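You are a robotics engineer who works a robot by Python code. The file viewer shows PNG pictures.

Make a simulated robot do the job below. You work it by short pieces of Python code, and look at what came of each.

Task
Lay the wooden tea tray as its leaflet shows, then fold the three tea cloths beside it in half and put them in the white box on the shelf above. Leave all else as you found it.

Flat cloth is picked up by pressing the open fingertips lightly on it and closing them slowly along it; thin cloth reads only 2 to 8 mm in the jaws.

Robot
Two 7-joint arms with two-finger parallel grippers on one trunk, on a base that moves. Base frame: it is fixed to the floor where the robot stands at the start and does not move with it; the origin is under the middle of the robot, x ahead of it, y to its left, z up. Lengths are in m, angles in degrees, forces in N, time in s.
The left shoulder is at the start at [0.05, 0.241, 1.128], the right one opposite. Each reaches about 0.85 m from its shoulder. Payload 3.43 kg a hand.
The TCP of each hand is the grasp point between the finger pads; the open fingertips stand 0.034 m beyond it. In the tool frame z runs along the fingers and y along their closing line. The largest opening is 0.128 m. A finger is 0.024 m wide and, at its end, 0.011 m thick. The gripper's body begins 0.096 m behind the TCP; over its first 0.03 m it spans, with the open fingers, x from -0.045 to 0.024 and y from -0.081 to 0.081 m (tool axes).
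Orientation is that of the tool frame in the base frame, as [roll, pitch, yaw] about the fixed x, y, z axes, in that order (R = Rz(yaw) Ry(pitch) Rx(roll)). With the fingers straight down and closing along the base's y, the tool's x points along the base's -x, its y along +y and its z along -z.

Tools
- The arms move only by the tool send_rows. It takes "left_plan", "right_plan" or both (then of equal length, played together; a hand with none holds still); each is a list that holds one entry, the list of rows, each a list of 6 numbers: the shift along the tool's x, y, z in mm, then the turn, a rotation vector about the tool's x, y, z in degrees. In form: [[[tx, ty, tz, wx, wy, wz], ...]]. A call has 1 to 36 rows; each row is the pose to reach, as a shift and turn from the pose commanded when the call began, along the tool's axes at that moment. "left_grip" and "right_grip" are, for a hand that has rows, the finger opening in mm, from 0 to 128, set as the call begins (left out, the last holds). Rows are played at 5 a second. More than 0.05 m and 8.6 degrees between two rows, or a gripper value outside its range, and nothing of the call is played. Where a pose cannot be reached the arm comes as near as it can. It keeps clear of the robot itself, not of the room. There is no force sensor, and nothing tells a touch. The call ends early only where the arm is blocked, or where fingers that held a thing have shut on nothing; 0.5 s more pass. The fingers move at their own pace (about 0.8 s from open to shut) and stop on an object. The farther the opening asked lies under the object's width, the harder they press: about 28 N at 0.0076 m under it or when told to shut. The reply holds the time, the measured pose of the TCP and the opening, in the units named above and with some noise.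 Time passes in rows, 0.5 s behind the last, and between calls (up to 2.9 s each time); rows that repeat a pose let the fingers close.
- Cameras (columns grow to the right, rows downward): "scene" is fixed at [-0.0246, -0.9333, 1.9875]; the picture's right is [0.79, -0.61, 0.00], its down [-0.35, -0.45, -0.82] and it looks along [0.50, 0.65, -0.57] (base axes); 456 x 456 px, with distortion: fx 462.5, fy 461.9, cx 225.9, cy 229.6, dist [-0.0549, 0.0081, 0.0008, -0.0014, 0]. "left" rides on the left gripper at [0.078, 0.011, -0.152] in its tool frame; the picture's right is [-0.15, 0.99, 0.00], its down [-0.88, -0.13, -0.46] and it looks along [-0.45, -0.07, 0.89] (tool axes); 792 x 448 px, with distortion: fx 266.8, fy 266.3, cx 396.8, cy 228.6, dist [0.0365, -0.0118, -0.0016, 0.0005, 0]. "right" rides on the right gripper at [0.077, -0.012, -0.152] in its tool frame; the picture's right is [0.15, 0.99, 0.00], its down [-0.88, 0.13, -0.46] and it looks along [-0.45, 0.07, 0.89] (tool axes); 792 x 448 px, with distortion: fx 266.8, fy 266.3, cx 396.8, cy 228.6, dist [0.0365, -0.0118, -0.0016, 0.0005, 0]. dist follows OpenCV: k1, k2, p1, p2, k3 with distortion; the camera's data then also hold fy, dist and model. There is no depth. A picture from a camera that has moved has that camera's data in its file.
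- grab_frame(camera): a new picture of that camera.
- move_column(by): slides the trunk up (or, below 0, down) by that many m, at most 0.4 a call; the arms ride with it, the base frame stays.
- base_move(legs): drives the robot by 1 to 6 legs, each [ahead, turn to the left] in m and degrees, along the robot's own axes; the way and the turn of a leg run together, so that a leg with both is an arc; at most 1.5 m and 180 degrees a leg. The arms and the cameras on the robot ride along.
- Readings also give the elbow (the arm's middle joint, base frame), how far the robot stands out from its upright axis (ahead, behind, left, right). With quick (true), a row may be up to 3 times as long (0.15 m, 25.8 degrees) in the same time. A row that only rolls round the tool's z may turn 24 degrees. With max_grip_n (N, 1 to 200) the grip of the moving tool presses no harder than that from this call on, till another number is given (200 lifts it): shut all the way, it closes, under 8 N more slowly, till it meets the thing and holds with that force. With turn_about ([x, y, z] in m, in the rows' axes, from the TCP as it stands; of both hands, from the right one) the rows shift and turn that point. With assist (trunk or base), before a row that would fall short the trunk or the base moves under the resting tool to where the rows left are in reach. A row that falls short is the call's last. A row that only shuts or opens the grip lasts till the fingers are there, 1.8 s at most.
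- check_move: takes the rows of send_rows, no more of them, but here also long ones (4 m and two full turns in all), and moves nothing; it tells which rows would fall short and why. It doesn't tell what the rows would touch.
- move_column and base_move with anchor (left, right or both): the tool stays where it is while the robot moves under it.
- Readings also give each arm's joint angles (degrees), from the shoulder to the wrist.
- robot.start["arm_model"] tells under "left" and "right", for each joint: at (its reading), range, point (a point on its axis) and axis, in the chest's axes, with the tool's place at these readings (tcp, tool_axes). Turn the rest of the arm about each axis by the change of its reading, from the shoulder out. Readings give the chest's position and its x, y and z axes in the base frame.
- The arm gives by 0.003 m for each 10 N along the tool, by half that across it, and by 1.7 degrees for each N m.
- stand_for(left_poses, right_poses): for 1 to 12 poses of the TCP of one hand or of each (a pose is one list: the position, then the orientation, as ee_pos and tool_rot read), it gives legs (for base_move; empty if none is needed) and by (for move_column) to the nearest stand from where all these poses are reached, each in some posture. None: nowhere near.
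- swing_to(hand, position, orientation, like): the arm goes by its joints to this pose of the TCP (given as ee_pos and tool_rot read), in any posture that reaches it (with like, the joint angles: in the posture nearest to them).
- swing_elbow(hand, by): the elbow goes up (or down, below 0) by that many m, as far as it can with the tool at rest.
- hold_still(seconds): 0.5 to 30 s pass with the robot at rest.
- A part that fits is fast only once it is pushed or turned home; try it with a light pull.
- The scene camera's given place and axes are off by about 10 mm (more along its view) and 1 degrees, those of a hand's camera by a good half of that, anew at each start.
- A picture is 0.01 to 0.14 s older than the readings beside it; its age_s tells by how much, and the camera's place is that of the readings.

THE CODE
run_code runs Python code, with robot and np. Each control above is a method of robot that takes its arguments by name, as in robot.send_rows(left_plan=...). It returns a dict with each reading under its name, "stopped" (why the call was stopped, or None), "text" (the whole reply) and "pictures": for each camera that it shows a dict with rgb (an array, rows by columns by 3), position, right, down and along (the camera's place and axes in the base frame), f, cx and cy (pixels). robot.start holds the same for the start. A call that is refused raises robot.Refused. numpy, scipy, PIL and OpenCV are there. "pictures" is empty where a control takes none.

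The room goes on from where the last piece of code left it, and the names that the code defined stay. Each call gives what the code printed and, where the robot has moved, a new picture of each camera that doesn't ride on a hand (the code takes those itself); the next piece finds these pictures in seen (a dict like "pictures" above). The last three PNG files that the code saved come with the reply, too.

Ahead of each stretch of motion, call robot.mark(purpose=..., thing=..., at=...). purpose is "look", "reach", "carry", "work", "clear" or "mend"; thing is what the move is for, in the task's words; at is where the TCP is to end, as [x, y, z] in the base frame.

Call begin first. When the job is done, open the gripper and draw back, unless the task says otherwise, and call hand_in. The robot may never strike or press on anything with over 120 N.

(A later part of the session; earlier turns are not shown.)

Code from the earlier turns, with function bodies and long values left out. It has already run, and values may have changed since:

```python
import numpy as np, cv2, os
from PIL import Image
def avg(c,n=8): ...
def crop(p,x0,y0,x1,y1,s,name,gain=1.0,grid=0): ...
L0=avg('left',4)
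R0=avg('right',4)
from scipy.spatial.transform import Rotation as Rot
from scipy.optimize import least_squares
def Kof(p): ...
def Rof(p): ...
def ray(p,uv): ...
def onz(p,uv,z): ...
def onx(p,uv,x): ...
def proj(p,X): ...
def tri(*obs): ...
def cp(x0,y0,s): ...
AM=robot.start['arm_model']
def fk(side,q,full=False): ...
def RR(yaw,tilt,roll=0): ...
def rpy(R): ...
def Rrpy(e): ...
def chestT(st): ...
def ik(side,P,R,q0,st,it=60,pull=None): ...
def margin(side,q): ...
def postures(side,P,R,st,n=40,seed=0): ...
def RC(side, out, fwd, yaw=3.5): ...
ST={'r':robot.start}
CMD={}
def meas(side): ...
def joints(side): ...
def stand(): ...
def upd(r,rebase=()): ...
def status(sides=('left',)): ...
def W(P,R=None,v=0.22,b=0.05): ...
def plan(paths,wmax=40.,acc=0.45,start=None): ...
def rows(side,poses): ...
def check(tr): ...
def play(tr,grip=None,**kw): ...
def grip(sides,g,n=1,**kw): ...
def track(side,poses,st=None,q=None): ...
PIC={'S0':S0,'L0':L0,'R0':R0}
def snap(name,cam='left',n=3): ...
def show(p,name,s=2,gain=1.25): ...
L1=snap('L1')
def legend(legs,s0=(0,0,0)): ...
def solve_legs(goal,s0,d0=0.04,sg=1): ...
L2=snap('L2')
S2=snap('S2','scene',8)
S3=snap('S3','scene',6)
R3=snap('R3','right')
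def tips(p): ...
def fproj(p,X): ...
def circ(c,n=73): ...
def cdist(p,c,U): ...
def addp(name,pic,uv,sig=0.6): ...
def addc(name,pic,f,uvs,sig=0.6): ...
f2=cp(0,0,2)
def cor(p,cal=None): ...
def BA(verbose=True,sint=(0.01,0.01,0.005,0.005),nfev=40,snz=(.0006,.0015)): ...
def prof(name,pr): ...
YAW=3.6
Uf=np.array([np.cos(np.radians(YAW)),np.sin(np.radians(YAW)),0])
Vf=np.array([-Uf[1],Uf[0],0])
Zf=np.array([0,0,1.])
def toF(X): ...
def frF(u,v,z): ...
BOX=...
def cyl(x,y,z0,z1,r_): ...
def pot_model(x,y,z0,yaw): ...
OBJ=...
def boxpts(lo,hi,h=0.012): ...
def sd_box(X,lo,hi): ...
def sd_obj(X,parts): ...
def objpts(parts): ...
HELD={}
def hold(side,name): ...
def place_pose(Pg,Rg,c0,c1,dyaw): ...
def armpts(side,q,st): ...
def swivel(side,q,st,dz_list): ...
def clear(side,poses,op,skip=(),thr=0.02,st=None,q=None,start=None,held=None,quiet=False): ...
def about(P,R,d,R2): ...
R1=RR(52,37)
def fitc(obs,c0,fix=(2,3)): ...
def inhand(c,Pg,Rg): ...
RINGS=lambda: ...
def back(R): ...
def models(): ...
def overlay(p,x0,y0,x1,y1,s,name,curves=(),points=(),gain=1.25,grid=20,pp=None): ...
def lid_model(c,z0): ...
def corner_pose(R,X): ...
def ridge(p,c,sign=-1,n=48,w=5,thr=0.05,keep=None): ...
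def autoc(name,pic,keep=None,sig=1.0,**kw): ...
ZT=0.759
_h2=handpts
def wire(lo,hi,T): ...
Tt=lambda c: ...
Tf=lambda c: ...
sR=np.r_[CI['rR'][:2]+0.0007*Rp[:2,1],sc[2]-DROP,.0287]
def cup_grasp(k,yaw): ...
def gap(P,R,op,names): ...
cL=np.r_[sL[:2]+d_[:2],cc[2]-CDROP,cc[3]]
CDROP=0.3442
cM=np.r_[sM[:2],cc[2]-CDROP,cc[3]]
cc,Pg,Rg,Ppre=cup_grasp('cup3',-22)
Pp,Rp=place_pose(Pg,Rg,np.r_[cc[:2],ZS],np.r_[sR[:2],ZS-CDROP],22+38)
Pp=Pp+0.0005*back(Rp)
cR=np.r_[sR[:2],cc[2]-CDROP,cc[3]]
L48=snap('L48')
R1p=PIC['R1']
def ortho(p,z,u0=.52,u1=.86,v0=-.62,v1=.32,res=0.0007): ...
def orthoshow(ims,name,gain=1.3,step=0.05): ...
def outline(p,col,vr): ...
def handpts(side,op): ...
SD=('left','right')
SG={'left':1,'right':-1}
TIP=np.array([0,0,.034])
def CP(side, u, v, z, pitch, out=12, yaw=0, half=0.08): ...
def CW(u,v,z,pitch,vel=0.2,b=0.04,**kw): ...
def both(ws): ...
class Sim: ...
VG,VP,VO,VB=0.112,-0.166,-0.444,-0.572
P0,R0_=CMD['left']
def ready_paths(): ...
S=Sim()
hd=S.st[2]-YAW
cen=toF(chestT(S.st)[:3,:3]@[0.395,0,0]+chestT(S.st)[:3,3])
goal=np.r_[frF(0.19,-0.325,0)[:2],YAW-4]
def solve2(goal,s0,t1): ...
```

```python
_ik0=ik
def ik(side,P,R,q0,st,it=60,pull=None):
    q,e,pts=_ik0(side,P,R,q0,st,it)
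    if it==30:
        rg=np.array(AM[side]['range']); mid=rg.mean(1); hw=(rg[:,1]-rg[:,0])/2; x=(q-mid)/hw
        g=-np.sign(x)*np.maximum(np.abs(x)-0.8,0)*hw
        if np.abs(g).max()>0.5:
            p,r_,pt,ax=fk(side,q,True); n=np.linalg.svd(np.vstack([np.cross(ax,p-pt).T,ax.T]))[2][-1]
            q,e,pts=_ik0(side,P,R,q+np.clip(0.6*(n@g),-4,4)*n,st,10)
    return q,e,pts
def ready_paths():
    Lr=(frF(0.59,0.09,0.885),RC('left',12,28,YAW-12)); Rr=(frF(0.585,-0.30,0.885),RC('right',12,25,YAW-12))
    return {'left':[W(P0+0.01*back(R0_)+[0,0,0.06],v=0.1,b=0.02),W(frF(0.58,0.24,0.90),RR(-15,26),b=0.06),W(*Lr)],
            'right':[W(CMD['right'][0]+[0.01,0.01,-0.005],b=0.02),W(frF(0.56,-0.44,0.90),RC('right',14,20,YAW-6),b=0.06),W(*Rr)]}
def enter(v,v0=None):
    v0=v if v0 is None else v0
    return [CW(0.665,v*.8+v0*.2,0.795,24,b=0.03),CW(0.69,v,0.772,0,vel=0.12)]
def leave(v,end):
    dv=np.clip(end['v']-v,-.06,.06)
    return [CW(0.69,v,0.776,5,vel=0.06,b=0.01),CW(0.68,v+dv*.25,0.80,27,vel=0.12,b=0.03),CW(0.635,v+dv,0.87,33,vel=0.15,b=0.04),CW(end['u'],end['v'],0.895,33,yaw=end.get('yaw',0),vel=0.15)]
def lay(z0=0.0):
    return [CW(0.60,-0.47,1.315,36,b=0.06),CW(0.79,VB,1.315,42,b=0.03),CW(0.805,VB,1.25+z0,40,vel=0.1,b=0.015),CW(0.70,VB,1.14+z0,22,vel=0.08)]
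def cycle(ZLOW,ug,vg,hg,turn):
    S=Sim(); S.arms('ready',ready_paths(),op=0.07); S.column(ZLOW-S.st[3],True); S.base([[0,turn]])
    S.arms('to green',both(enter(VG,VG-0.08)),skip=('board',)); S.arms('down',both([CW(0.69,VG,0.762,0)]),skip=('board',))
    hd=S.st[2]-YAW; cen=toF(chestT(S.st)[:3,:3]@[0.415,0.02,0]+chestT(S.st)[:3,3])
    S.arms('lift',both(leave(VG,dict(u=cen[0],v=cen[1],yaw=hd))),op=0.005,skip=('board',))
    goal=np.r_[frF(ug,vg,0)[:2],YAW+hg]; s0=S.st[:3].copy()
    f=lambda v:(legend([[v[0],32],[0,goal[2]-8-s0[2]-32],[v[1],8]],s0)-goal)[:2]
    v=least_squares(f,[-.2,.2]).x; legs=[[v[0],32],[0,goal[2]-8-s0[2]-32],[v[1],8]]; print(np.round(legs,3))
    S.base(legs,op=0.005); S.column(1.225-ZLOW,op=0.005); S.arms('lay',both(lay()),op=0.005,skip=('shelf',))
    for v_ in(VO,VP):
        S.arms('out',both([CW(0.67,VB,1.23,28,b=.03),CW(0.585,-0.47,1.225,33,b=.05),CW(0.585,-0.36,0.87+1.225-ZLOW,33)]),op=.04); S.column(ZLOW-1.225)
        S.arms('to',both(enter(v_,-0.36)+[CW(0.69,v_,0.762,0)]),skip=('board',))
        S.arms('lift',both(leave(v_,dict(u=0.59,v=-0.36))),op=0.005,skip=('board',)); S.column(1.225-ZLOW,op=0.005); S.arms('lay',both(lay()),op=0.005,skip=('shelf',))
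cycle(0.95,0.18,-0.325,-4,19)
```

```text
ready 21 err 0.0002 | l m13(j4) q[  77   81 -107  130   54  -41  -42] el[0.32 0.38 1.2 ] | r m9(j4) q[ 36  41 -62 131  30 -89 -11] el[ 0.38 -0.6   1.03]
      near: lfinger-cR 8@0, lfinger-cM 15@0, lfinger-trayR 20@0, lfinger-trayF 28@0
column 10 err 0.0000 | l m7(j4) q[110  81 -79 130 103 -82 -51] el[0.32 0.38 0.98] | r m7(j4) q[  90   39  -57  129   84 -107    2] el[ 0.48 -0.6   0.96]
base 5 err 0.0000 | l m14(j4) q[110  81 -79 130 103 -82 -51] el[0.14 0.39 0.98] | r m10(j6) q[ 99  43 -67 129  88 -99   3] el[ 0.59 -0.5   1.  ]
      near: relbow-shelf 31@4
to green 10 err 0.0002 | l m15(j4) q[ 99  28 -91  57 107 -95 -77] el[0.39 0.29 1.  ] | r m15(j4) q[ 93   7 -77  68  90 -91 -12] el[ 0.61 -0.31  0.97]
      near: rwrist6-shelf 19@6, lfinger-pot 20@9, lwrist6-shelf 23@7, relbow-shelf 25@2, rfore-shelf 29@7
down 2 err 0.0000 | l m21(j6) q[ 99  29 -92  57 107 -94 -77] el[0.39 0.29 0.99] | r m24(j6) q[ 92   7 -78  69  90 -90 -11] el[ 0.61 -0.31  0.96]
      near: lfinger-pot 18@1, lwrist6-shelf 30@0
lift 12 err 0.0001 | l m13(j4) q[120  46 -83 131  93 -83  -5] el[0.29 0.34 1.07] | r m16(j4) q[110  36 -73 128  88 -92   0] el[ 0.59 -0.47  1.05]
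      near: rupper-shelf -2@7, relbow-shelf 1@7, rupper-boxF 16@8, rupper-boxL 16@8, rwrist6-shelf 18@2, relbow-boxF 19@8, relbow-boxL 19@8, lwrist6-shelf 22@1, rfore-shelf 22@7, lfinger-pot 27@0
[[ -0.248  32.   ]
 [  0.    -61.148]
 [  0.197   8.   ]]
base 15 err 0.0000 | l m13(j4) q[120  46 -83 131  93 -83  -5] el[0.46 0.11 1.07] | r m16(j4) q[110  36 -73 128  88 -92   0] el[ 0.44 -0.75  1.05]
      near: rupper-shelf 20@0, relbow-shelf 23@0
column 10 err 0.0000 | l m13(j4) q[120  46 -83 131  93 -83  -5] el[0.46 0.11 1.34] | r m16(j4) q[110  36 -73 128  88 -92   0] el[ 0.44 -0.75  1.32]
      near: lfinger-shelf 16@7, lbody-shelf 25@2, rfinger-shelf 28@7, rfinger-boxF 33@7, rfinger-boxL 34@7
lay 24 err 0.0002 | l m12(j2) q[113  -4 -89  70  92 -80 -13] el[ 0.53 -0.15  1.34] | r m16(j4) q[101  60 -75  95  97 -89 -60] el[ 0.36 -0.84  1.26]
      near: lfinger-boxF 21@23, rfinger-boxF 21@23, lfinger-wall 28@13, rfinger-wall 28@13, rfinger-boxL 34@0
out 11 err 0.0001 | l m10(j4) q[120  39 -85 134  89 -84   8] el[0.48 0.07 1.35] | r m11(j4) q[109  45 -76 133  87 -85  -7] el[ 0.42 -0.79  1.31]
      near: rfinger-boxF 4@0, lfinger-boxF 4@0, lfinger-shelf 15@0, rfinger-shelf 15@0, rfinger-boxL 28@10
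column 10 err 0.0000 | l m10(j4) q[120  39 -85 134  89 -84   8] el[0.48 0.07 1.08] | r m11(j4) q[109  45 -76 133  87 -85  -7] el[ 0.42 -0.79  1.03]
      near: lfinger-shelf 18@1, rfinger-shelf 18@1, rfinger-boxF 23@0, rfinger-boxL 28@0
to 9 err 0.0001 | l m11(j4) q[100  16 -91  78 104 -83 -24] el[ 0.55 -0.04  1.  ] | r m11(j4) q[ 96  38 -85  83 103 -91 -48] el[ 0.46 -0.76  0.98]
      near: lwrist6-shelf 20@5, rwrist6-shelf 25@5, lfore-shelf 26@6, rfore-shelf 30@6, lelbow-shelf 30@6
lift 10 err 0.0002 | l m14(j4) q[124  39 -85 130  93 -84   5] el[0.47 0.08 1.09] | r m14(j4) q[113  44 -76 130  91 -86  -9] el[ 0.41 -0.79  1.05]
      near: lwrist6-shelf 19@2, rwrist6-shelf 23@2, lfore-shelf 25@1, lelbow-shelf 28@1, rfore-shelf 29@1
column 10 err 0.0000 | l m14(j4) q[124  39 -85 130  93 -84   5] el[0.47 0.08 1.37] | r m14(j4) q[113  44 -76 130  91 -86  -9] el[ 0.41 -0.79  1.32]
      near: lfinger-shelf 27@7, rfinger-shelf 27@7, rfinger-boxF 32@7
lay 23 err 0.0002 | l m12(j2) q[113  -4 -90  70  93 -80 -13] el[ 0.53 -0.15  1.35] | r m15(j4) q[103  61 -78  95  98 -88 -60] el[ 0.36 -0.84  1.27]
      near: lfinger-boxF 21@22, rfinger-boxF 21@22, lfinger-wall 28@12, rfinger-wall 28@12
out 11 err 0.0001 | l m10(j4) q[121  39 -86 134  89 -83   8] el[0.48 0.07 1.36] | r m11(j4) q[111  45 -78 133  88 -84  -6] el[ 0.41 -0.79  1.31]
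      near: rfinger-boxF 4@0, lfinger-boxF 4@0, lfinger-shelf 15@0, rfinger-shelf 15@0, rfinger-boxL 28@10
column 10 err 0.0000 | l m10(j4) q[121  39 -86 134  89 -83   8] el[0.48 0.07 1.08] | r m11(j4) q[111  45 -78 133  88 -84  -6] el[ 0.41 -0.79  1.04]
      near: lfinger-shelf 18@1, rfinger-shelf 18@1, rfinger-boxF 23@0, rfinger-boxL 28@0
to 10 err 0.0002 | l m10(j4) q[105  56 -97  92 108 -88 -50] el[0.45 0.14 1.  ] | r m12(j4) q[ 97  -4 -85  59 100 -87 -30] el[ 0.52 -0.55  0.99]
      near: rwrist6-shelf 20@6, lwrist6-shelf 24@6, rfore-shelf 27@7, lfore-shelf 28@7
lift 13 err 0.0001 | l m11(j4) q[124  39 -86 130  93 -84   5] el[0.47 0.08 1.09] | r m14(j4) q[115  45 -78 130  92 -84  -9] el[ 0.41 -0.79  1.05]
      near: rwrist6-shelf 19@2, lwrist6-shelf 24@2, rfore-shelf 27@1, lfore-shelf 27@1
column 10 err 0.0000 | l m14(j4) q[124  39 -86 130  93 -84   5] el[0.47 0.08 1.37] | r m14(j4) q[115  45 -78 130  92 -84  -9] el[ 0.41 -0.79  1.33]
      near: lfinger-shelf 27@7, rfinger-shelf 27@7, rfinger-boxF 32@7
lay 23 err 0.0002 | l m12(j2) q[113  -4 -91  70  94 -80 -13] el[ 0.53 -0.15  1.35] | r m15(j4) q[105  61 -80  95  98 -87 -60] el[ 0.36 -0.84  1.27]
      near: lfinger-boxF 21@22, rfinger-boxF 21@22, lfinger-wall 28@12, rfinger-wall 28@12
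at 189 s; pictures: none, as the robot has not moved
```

```python
tr=plan(ready_paths()); _=check(tr)
robot.mark(purpose='reach',thing='green tea cloth',at=CP('left',0.69,VG,0.762,0)[0].tolist())
play(tr,{'left':70,'right':50}); status(SD)
L49=snap('L49'); R49=snap('R49','right'); show(L49,'a.png'); show(R49,'b.png')
```

```text
check: every row is in reach
t 193.9 stopped None stand [ 0.1999 -0.1516  1.7479  1.2233]
  left [0.5833 0.1273 0.885 ] err mm [0.1 0.4 0. ] deg [-0.1 -0.  -0.1] open 0.0699 q [75.7, 81.6, -105.6, 130.1, 54.4, -40.9, -42.1] elbow [0.294, 0.397, 1.202]
  right [ 0.6036 -0.2629  0.8853] err mm [ 0.9 -0.2  0.3] deg [-0.2  0.2  0.2] open 0.0505 q [35.7, 41.2, -61.3, 130.7, 30.0, -89.3, -11.5] elbow [0.414, -0.577, 1.03]
at 194 s; pictures: scene, a.png, b.png
```

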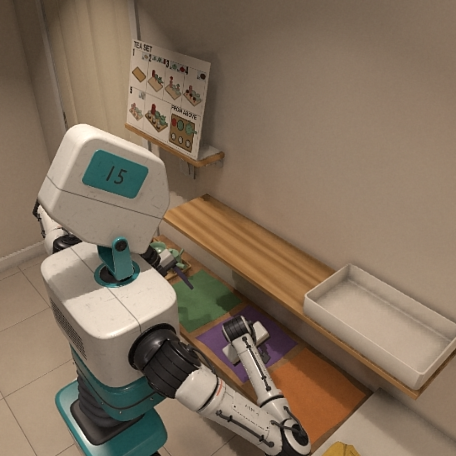

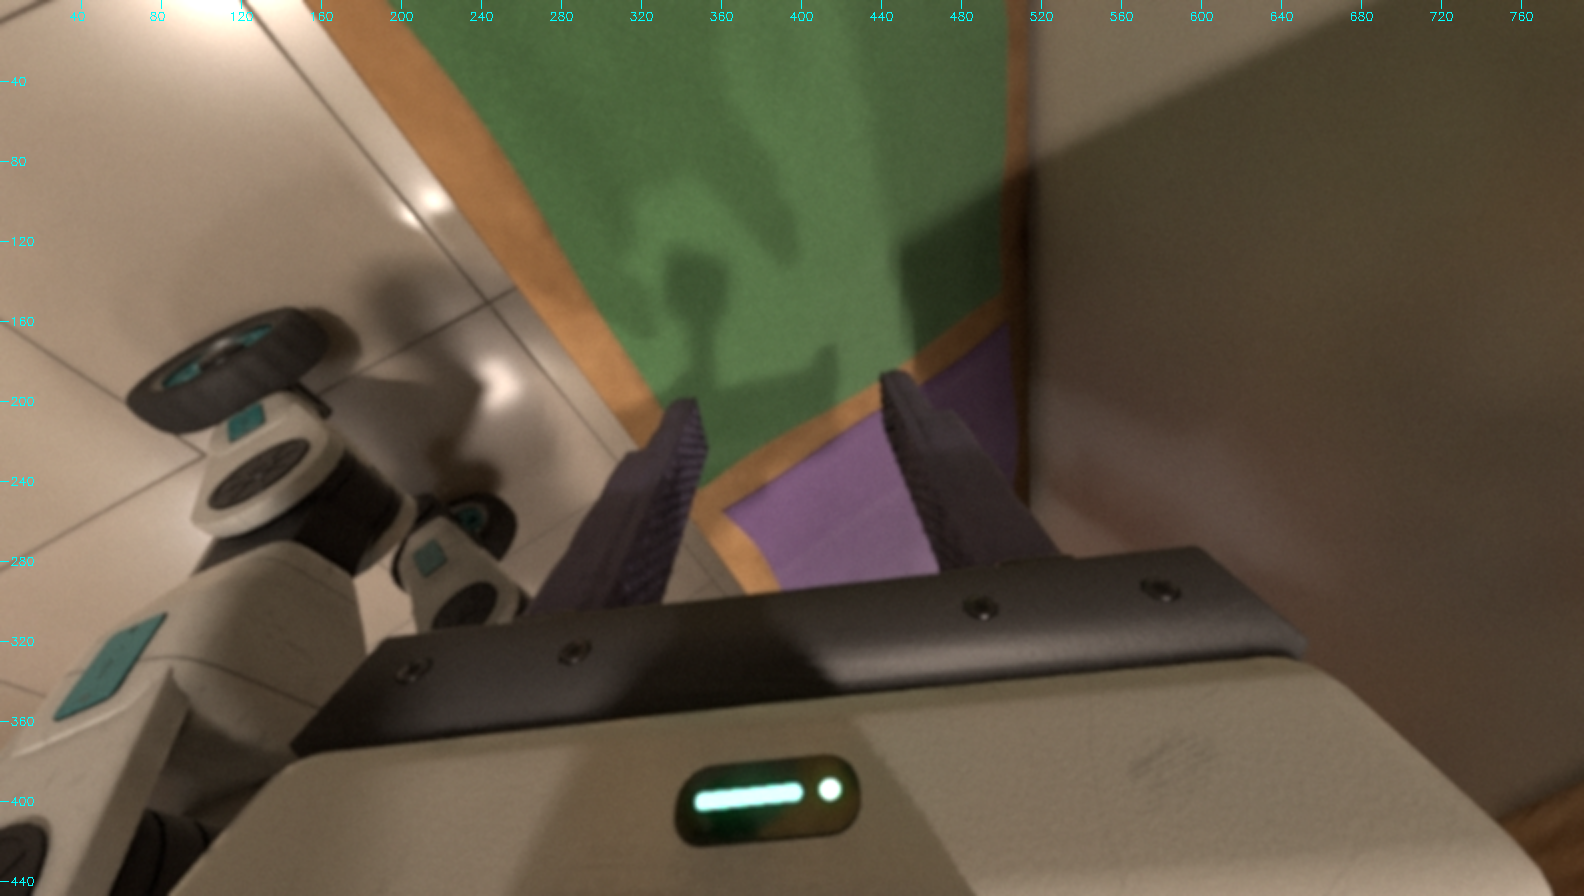

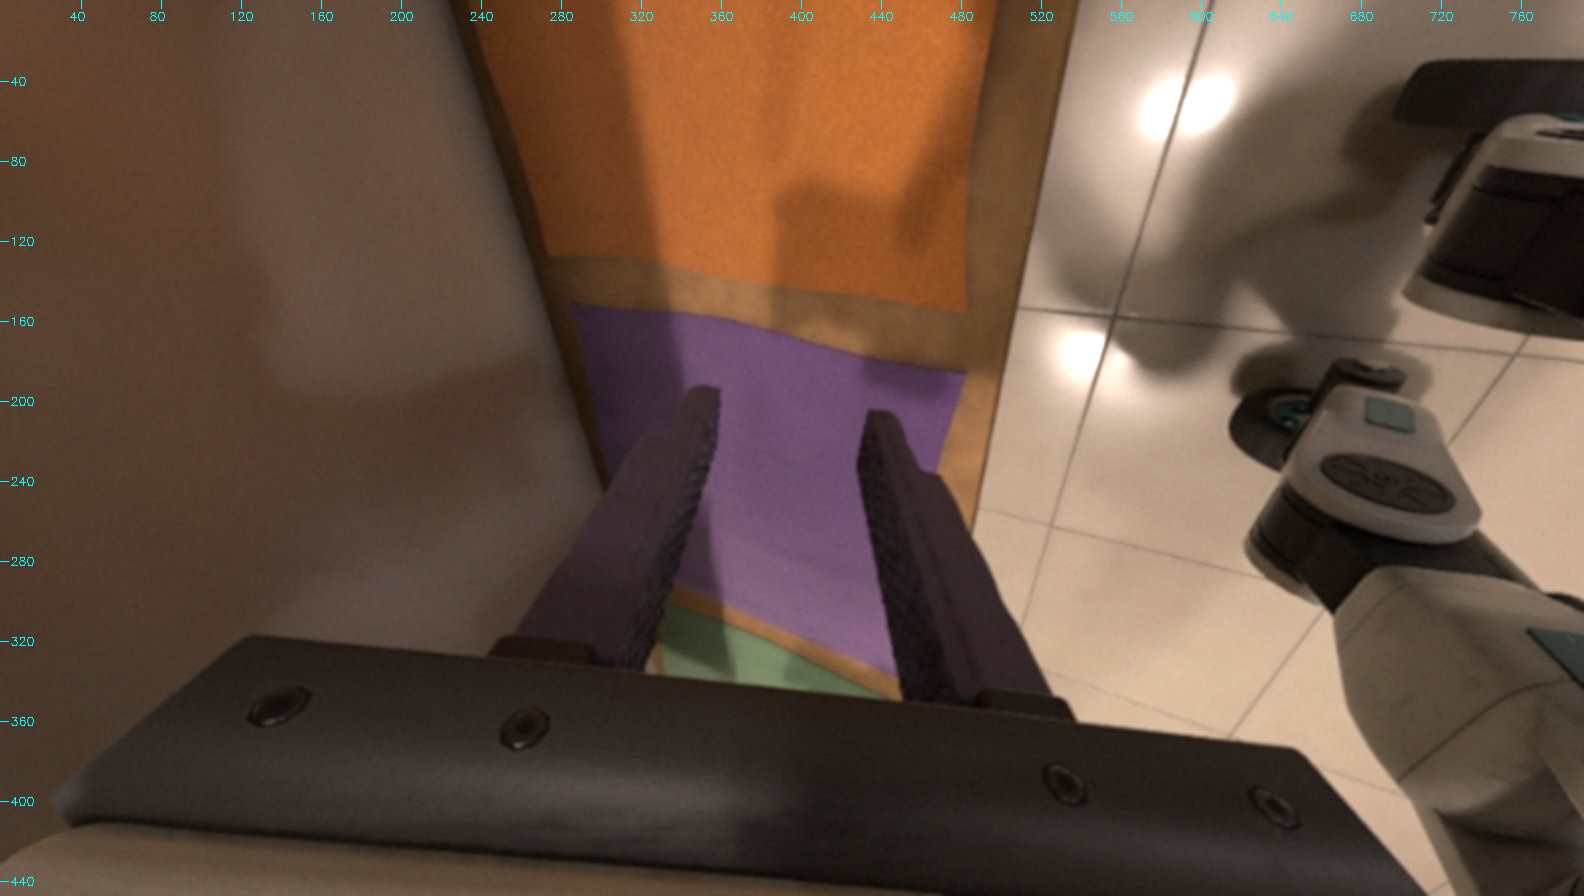

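```python
status(('left','right'))
print(stand())
```

```text
t 193.9 stopped None stand [ 0.1999 -0.1516  1.7479  1.2233]
  left [0.5833 0.1273 0.885 ] err mm [0.1 0.4 0. ] deg [-0.1 -0.  -0.1] open 0.0699 q [75.7, 81.6, -105.6, 130.1, 54.4, -40.9, -42.1] elbow [0.294, 0.397, 1.202]
  right [ 0.6036 -0.2629  0.8853] err mm [ 0.9 -0.2  0.3] deg [-0.2  0.2  0.2] open 0.0505 q [35.7, 41.2, -61.3, 130.7, 30.0, -89.3, -11.5] elbow [0.414, -0.577, 1.03]
(0.1999, -0.1516, np.float64(1.7478530850385612), 1.2233)
at 194 s; pictures: none, as the robot has not moved
```

```python
print(BOX); print(OBJ); print(TIP,SG)
snap('S50','scene');snap('L50','left');snap('R50','right')
show(PIC['S50'],'s50.png',2);show(PIC['L50'],'l50.png',1.5);show(PIC['R50'],'r50.png',1.5)
```

```text
{'wall': ([0.842, -2, 0], [1.2, 2, 3]), 'board': ([0.543, -0.58, 0.0], [0.842, 0.55, 0.759]), 'shelf': ([0.63, -0.752, 1.102], [0.842, 0.222, 1.119]), 'ledge': ([0.72, 0.122, 1.298], [0.842, 0.56, 1.32]), 'leaflet': ([0.725, 0.115, 1.32], [0.842, 0.56, 1.66]), 'bracket': ([0.76, 0.125, 1.26], [0.842, 0.15, 1.3]), 'switch': ([0.825, 0.29, 1.12], [0.842, 0.4, 1.23]), 'table': ([0.288, -1.5, 0.76], [0.842, -0.59, 0.8]), 'shirt': ([0.39, -0.85, 0.8], [0.62, -0.612, 0.825]), 'boxF': ([0.635, -0.743, 1.119], [0.639, -0.413, 1.179]), 'boxB': ([0.825, -0.743, 1.119], [0.829, -0.413, 1.179]), 'boxL': ([0.635, -0.417, 1.119], [0.829, -0.413, 1.179]), 'boxR': ([0.635, -0.743, 1.119], [0.829, -0.739, 1.179]), 'trayF': ([0.566, 0.267, 0.758], [0.573, 0.548, 0.775]), 'trayB': ([0.784, 0.267, 0.758], [0.791, 0.548, 0.775]), 'trayR': ([0.566, 0.267, 0.758], [0.791, 0.274, 0.775]), 'trayL': ([0.566, 0.541, 0.758], [0.791, 0.548, 0.775])}
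{'pot': [('c', array([0.7086, 0.3755]), 0.7635, 0.8115, 0.042), ('c', array([0.7086, 0.3755]), 0.7635, 0.8294999999999999, 0.029), ('s', array([0.7111, 0.3356, 0.8005]), array([0.7141, 0.2877, 0.8165]), 0.0085), ('s', array([0.7485, 0.3781, 0.7885]), array([0.7754, 0.3798, 0.8195]), 0.005)], 'bowl': [('c', array([0.702 , 0.4757]), 0.7775, 0.8055, 0.0405), ('c', array([0.702 , 0.4757]), 0.7625, 0.7825, 0.025)], 'caddy': [('c', array([0.6957, 0.5513]), 0.764, np.float64(0.8358291293707022), 0.0278)], 'glid': [('c', array([0.7087, 0.3744]), 0.821, 0.831, np.float64(0.031)), ('c', array([0.7087, 0.3744]), 0.821, 0.8344999999999999, 0.016), ('c', array([0.7087, 0.3744]), 0.821, 0.8504999999999999, 0.008)], 'rlid': [('c', array([0.6957, 0.5513]), 0.829, 0.839, np.float64(0.03)), ('c', array([0.6957, 0.5513]), 0.829, 0.8424999999999999, 0.016), ('c', array([0.6957, 0.5513]), 0.829, 0.8584999999999999, 0.008)], 'sL': [('c', array([0.5914, 0.5332]), 0.764, np.float64(0.7746938355557967), 0.029)], 'sM': [('c', array([0.5968, 0.4451]), 0.764, np.float64(0.7746535828456503), 0.029)], 'sR': [('c', array([0.6016, 0.3574]), 0.764, np.float64(0.7746682622206434), 0.029)], 'cL': [('c', array([0.5907, 0.5319]), 0.774, np.float64(0.8148177262083778), 0.0275)], 'cM': [('c', array([0.5968, 0.4451]), 0.774, np.float64(0.8156891325052289), 0.0275)], 'cR': [('c', array([0.6016, 0.3574]), 0.774, np.float64(0.8158017659421561), 0.0275)]}
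[0.    0.    0.034] {'left': 1, 'right': -1}
at 194 s; pictures: s50.png, l50.png, r50.png
```

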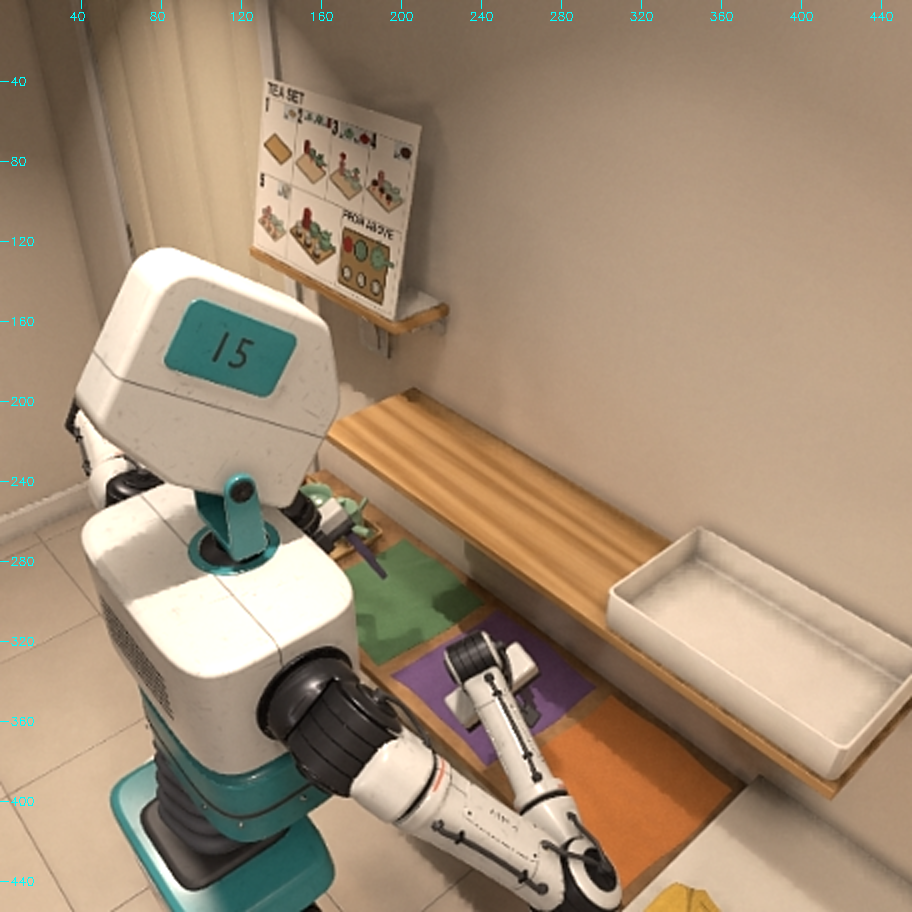

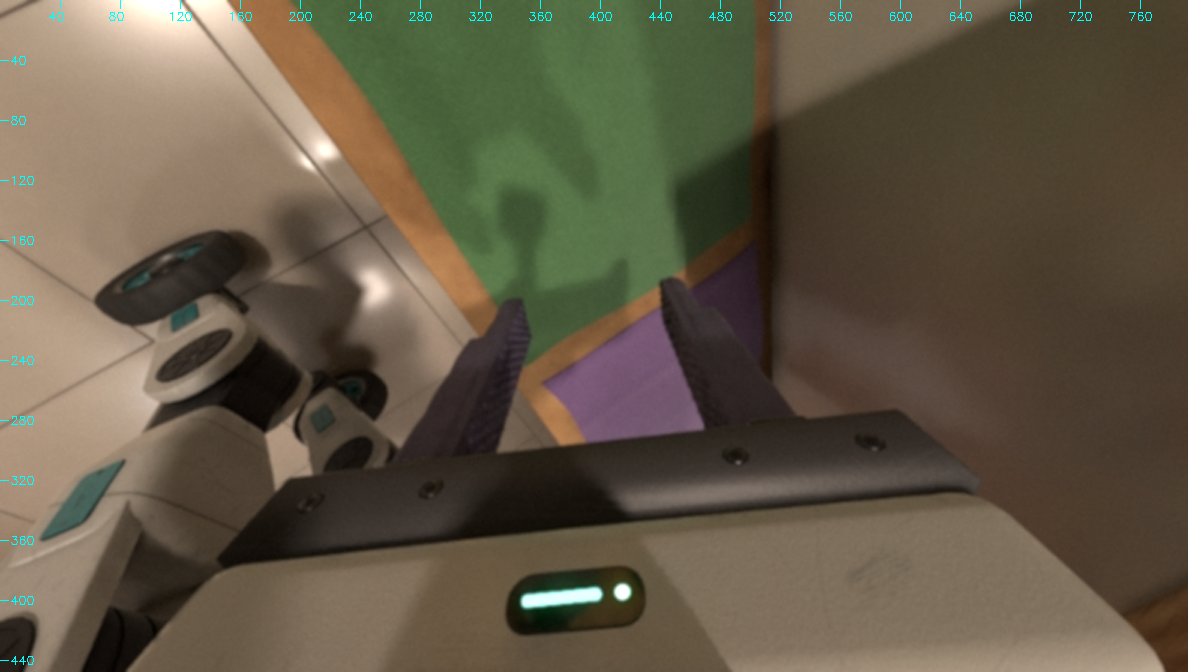

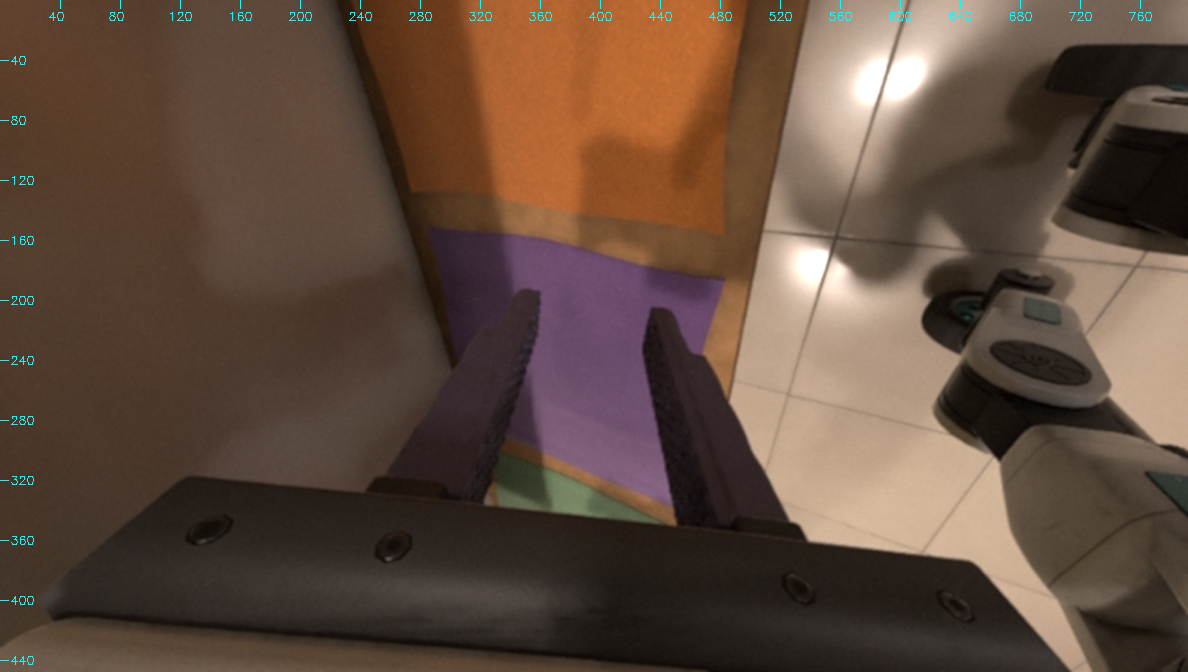

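```python
s=Sim(); s.column(-0.28,anchor=True); s.base([[0,19]]); 
print({k:toF(s.p[k][0]).round(3) for k in SD})
t=s.arms('enter',both(enter(VG,VG-0.08)))
```

```text
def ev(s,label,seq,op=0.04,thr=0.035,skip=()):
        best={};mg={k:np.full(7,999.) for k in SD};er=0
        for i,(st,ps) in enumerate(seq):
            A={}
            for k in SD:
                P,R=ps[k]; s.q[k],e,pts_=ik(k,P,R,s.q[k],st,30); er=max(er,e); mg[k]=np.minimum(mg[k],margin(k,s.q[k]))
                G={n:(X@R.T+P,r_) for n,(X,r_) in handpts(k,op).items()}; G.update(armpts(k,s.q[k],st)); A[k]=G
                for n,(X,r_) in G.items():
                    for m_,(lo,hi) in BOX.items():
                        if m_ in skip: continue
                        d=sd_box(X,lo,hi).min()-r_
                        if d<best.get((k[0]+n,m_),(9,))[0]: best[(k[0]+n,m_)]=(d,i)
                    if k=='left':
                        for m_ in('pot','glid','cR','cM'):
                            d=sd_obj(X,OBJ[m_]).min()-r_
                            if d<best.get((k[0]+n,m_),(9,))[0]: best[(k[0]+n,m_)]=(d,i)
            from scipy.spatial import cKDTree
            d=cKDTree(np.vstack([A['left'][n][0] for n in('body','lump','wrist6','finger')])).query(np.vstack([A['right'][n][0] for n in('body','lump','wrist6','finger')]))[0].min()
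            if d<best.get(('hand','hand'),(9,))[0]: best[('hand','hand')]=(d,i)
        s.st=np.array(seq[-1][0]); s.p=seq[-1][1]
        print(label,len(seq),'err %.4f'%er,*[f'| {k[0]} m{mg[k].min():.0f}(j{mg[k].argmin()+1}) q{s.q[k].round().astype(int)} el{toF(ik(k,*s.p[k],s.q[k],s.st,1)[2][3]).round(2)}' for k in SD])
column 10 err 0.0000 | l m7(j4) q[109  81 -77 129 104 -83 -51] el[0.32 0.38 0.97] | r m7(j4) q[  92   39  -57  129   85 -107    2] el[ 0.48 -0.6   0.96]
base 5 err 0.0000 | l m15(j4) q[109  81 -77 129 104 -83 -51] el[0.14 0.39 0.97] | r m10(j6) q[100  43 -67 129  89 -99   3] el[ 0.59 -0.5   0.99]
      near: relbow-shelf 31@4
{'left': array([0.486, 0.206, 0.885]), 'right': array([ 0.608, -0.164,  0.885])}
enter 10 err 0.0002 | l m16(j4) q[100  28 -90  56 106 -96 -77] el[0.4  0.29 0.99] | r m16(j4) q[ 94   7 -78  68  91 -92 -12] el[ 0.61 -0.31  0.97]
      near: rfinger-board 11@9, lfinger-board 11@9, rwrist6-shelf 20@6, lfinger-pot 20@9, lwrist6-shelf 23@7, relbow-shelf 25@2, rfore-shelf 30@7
at 194 s; pictures: none, as the robot has not moved
```

```python
robot.mark(purpose='reach',thing='green tea cloth',at=[float(x) for x in CP('left',0.692,VG,0.761,0)[0]])
r=upd(robot.move_column(by=-0.28,anchor='both'),('left','right')); print(r['text'][:400]); status(SD)
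s=Sim(); s.base([[0,19]]); t=s.arms('enter',both(enter(VG,VG-0.08)))
```

```text
time_s: 198.4
left_ee_pos: [0.5832, 0.1273, 0.8857]
left_tool_rot: [151.4, 10.8, 75.9]
left_opening: 0.0699
left_joint angles: [108.7, 81.0, -77.3, 129.1, 104.1, -82.6, -51.4]
left_elbow: [0.296, 0.396, 0.971]
right_ee_pos: [0.603, -0.2627, 0.8858]
right_tool_rot: [-154.8, 10.8, -93.1]
right_opening: 0.0505
right_joint angles: [83.1, 34.1, -48.0, 128.5, 81.2, -115.3, 0.9]
right_elbow: [0.527, -0.5
t 198.4 stopped None stand [ 0.1998 -0.1515  1.7479  0.9452]
  left [0.5832 0.1273 0.8857] err mm [0. 0. 0.] deg [0. 0. 0.] open 0.0699 q [108.7, 81.0, -77.3, 129.1, 104.1, -82.6, -51.4] elbow [0.296, 0.396, 0.971]
  right [ 0.603  -0.2627  0.8858] err mm [0. 0. 0.] deg [0. 0. 0.] open 0.0505 q [83.1, 34.1, -48.0, 128.5, 81.2, -115.3, 0.9] elbow [0.527, -0.544, 0.927]
base 5 err 0.0000 | l m15(j4) q[109  81 -77 129 104 -83 -51] el[0.14 0.39 0.97] | r m3(j6) q[  94   40  -60  129   87 -104    2] el[ 0.6  -0.49  0.97]
enter 10 err 0.0002 | l m16(j4) q[ 99  28 -90  56 106 -96 -77] el[0.4  0.29 0.99] | r m13(j6) q[ 92   7 -75  68  89 -93 -12] el[ 0.61 -0.3   0.96]
      near: lfinger-board 11@9, rfinger-board 11@9, rwrist6-shelf 20@6, lfinger-pot 20@9, lwrist6-shelf 23@7, rfore-shelf 30@7, relbow-shelf 33@2
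at 198 s; pictures: scene
```

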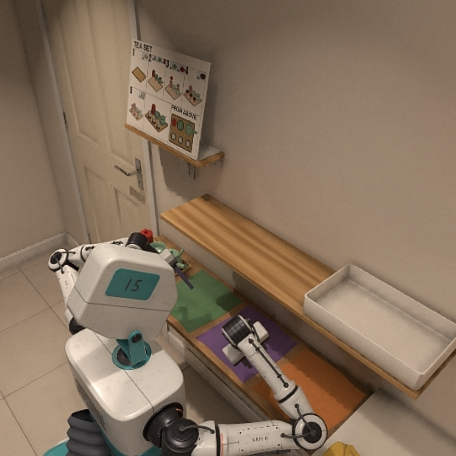

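```python
r=upd(robot.base_move(legs=[[0,19]]),('left','right')); status(SD)
s=Sim(); t=s.arms('enter',both(enter(VG,VG-0.08))); check(t)
snap('L51','left');snap('R51','right')
orthoshow([ortho(PIC['L51'],0.761,v0=-.35,v1=.35),ortho(PIC['R51'],0.761,v0=-.35,v1=.35)],'o51.png')
```

```text
t 200.0 stopped None stand [ 0.1999 -0.1516 20.6171  0.9452]
  left [0.473  0.2359 0.8859] err mm [0. 0. 0.] deg [0. 0. 0.] open 0.0699 q [108.6, 80.9, -77.2, 129.1, 104.0, -82.6, -51.3] elbow [0.114, 0.398, 0.971]
  right [ 0.6177 -0.1261  0.8845] err mm [0. 0. 0.] deg [0. 0. 0.] open 0.0505 q [82.9, 34.2, -48.1, 128.6, 80.9, -115.2, 0.9] elbow [0.636, -0.418, 0.926]
enter 10 err 0.0002 | l m16(j4) q[ 99  28 -90  56 106 -96 -77] el[0.4  0.29 0.99] | r m3(j6) q[ 90   6 -71  68  85 -95 -12] el[ 0.61 -0.3   0.95]
      near: lfinger-board 11@9, rfinger-board 11@9, lfinger-pot 20@9, rwrist6-shelf 20@6, lwrist6-shelf 23@7, rfore-shelf 32@7
check: every row is in reach
at 200 s; pictures: scene, o51.png
```

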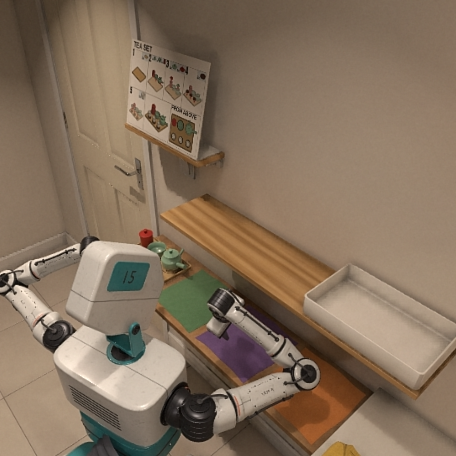

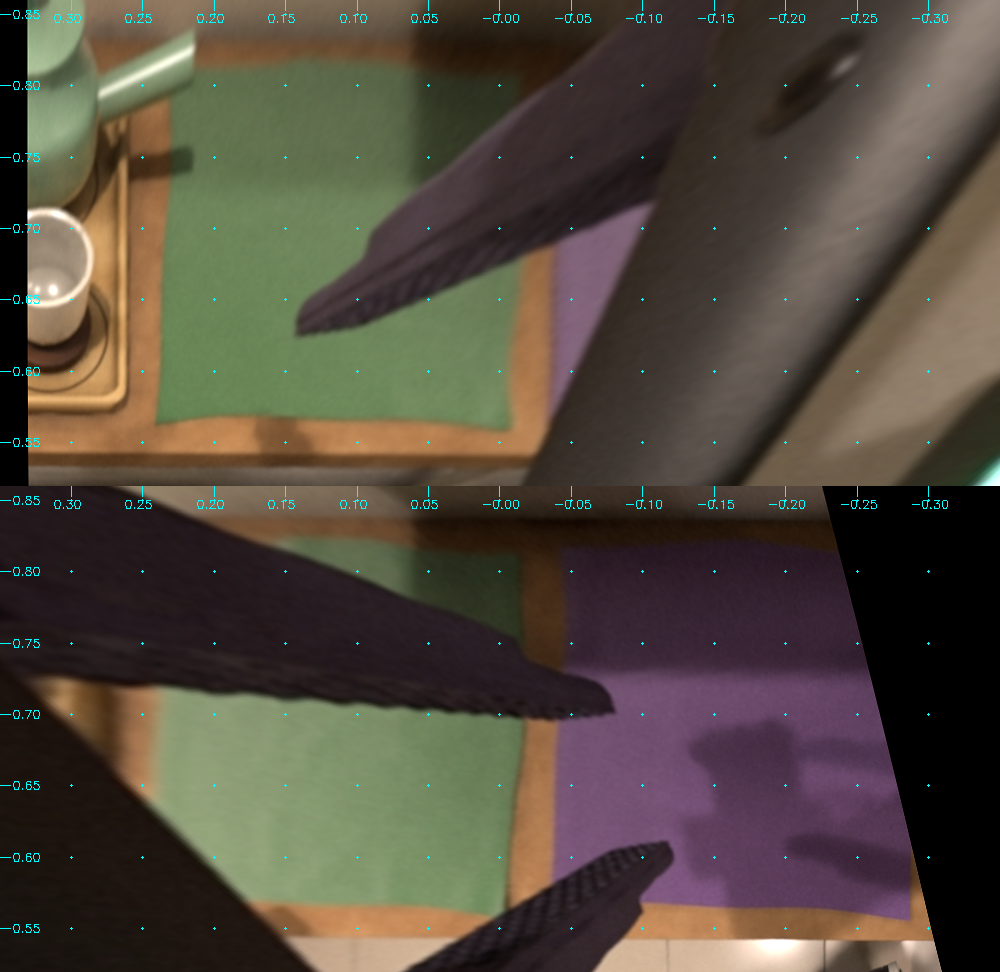

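```python
s=Sim(); t=s.arms('enter',both([CW(0.665,VG-0.02,0.795,24,b=0.03,vel=0.18),CW(0.689,VG,0.772,0,vel=0.10)]),op=0.05)
play(t,50); status(SD)
snap('L52','left');snap('R52','right');show(PIC['L52'],'l52.png',1.5);show(PIC['R52'],'r52.png',1.5)
orthoshow([ortho(PIC['L52'],0.761,v0=-.15,v1=.35),ortho(PIC['R52'],0.761,v0=-.15,v1=.35)],'o52.png')
```

```text
enter 10 err 0.0001 | l m16(j4) q[ 99  29 -90  57 106 -96 -77] el[0.39 0.29 0.99] | r m3(j6) q[ 90   6 -71  68  85 -95 -12] el[ 0.61 -0.3   0.95]
      near: lfinger-board 11@9, rfinger-board 11@9, lfinger-pot 20@9, rwrist6-shelf 22@6, lwrist6-shelf 23@7, rfore-shelf 32@7
t 202.5 stopped None stand [ 0.1998 -0.1515 20.6459  0.945 ]
  left [0.6748 0.2421 0.805 ] err mm [-0.3  0.2 -0.3] deg [-0.1  0.1 -0. ] open 0.0498 q [98.9, 28.6, -88.9, 56.8, 105.6, -96.3, -76.9] elbow [0.376, 0.312, 0.989]
  right [0.6855 0.0684 0.8051] err mm [-0.6  0.3 -0.2] deg [-0.1  0.1  0.1] open 0.0505 q [89.1, 5.5, -70.2, 67.7, 84.1, -96.2, -11.9] elbow [0.626, -0.261, 0.947]
at 202 s; pictures: scene, l52.png, r52.png, o52.png
```

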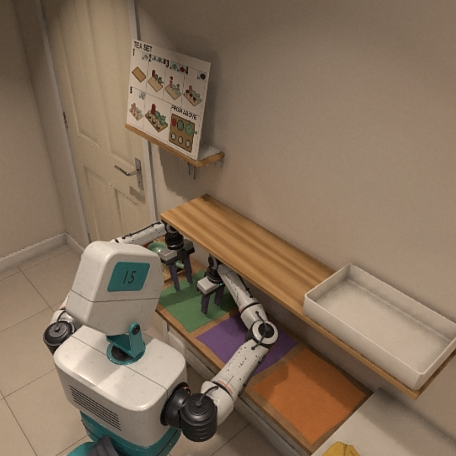

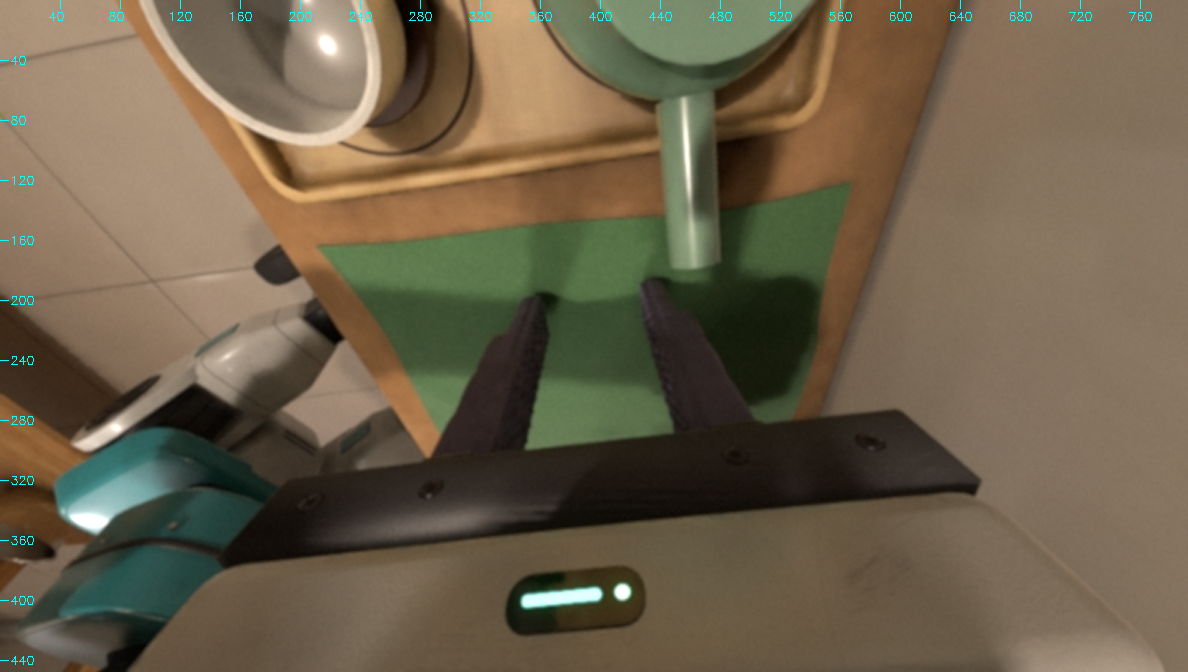

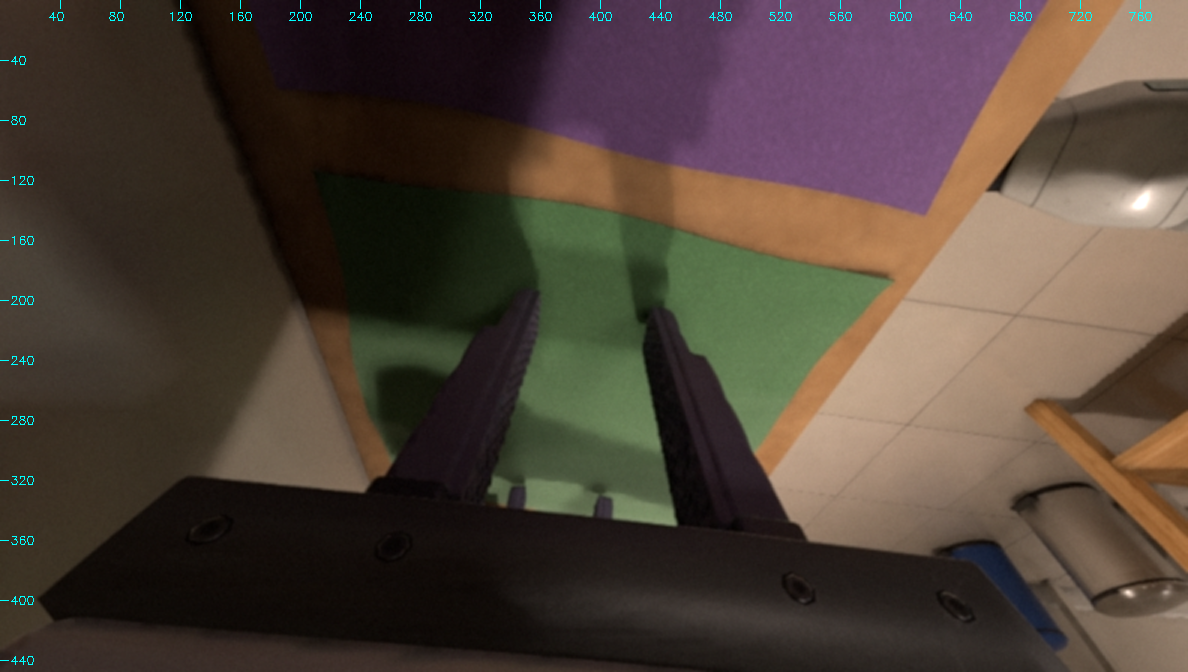

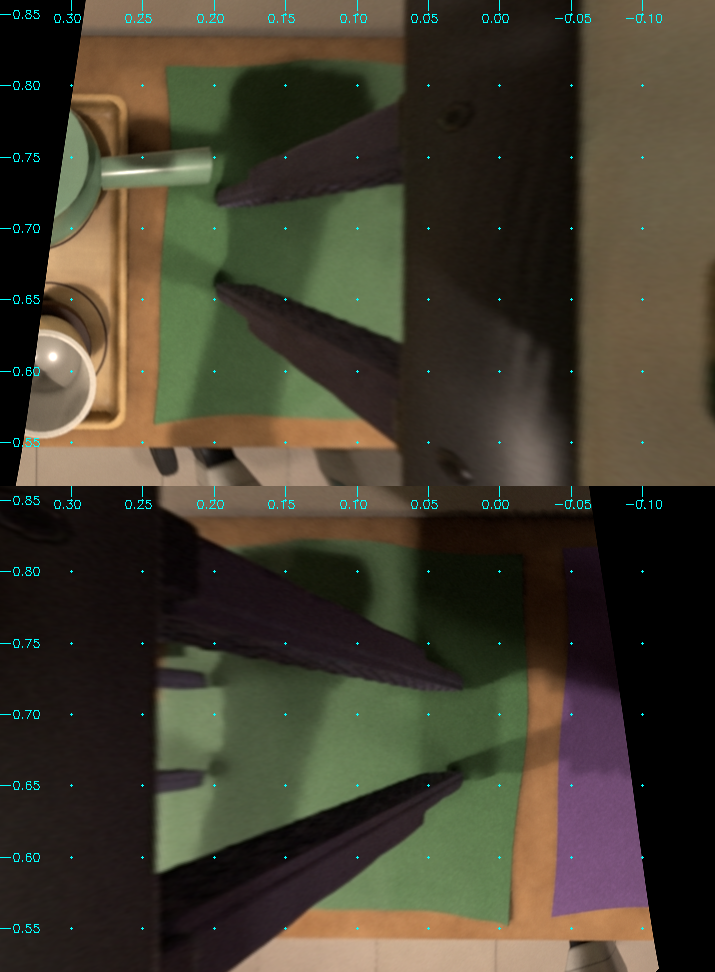

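```python
t=plan(both([CW(0.689,VG,0.760,0,vel=0.03)])); print(len(t['left'])); play(t); status(SD)
snap('L53','left');snap('R53','right');crop(PIC['L53'],280,120,520,300,4,'l53.png',1.6,20);crop(PIC['R53'],280,120,520,300,4,'r53.png',1.6,20)
print(meas('left')[0]-CMD['left'][0], meas('right')[0]-CMD['right'][0])
```

```text
3
t 203.3 stopped None stand [ 0.1992 -0.1519 20.6405  0.9454]
  left [0.6746 0.2421 0.7975] err mm [-0.5  0.2  4.2] deg [ 0.  -0.1  0.1] open 0.0498 q [98.0, 29.0, -88.8, 57.6, 105.0, -95.3, -76.7] elbow [0.375, 0.314, 0.985]
  right [0.6864 0.0686 0.797 ] err mm [0.3 0.5 3.7] deg [ 0.1 -0.1  0.2] open 0.0505 q [88.1, 5.7, -70.5, 68.0, 83.3, -95.3, -12.1] elbow [0.626, -0.262, 0.942]
[-0.0005  0.0002  0.0042] [0.0003 0.0005 0.0037]
at 203 s; pictures: scene, l53.png, r53.png
```

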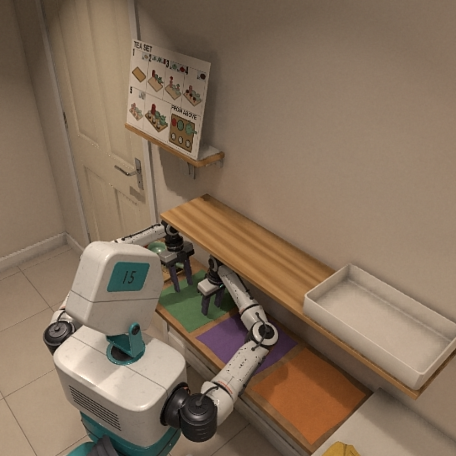

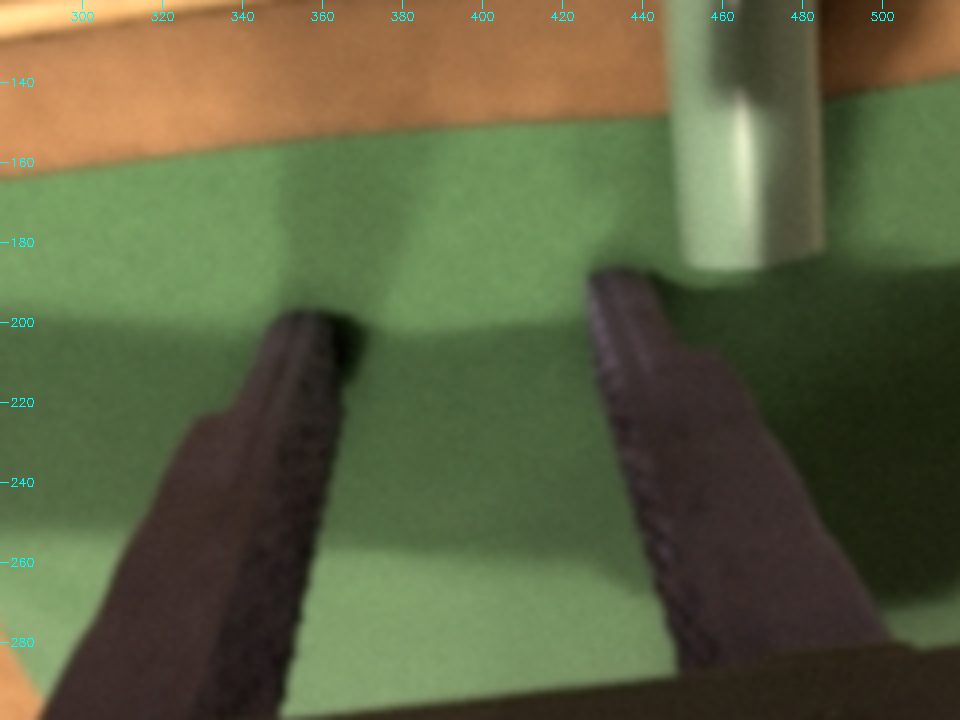

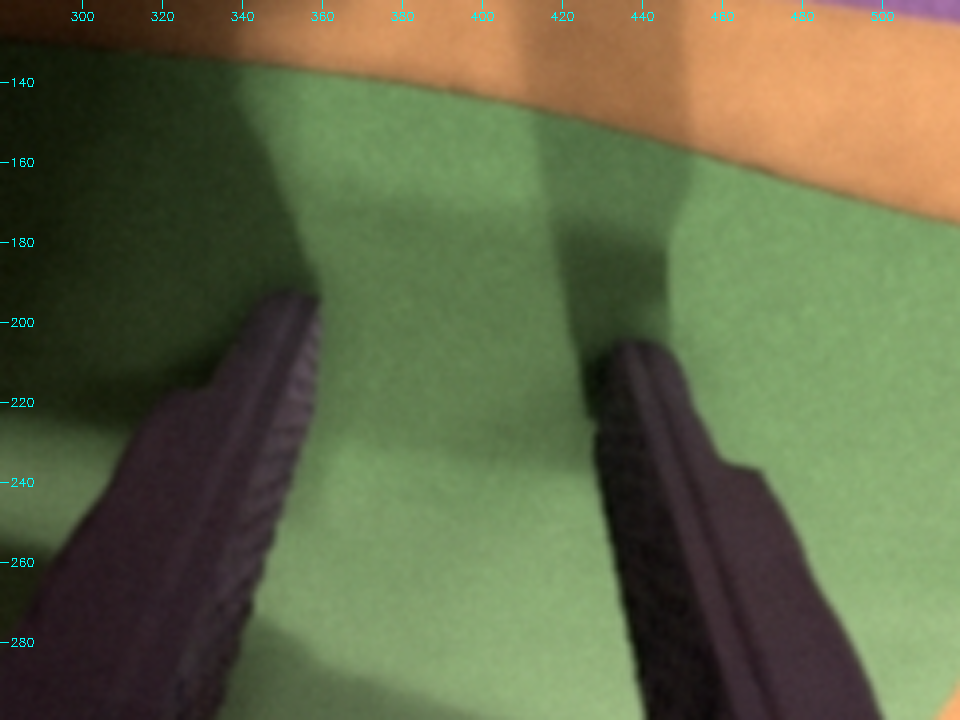

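```python
robot.mark(purpose='work',thing='green tea cloth',at=[float(x) for x in CP('left',0.689,VG,0.762,0)[0]])
tr={s_:[CP(s_,0.689,VG,0.762,0)] for s_ in SD}
play(tr,0,max_grip_n=20); status(SD); print(ST['r']['text'][-300:])
snap('L54','left');snap('R54','right');show(PIC['L54'],'l54.png',1.5,1.5);show(PIC['R54'],'r54.png',1.5,1.5)
```

```text
t 204.7 stopped None stand [ 0.1995 -0.1517 20.6405  0.9451]
  left [0.6746 0.2423 0.7974] err mm [-0.5  0.4  2.1] deg [0.1 0.  0.1] open 0.0224 q [98.0, 29.0, -88.7, 57.6, 104.9, -95.5, -76.6] elbow [0.375, 0.314, 0.985]
  right [0.6853 0.0687 0.797 ] err mm [-0.8  0.6  1.7] deg [ 0.3 -0.1  0.2] open 0.0262 q [88.1, 5.9, -70.4, 68.5, 83.3, -95.3, -11.8] elbow [0.627, -0.262, 0.941]
n about the tool's z of: [180.0, -160.0]
trunk travel left (down, up): [-0.116, 0.285]
robot x, y, heading: [0.199, -0.1514, 20.7]
stands out: [0.66, 0.28, 0.44, 0.32]
chest position: [0.1995, -0.1517, 0.9451]
chest axes: [[0.9358, 0.3525, 0.0006], [-0.3525, 0.9358, 0.0001], [-0.0006, -0.0003, 1.0]]
at 205 s; pictures: scene, l54.png, r54.png
```

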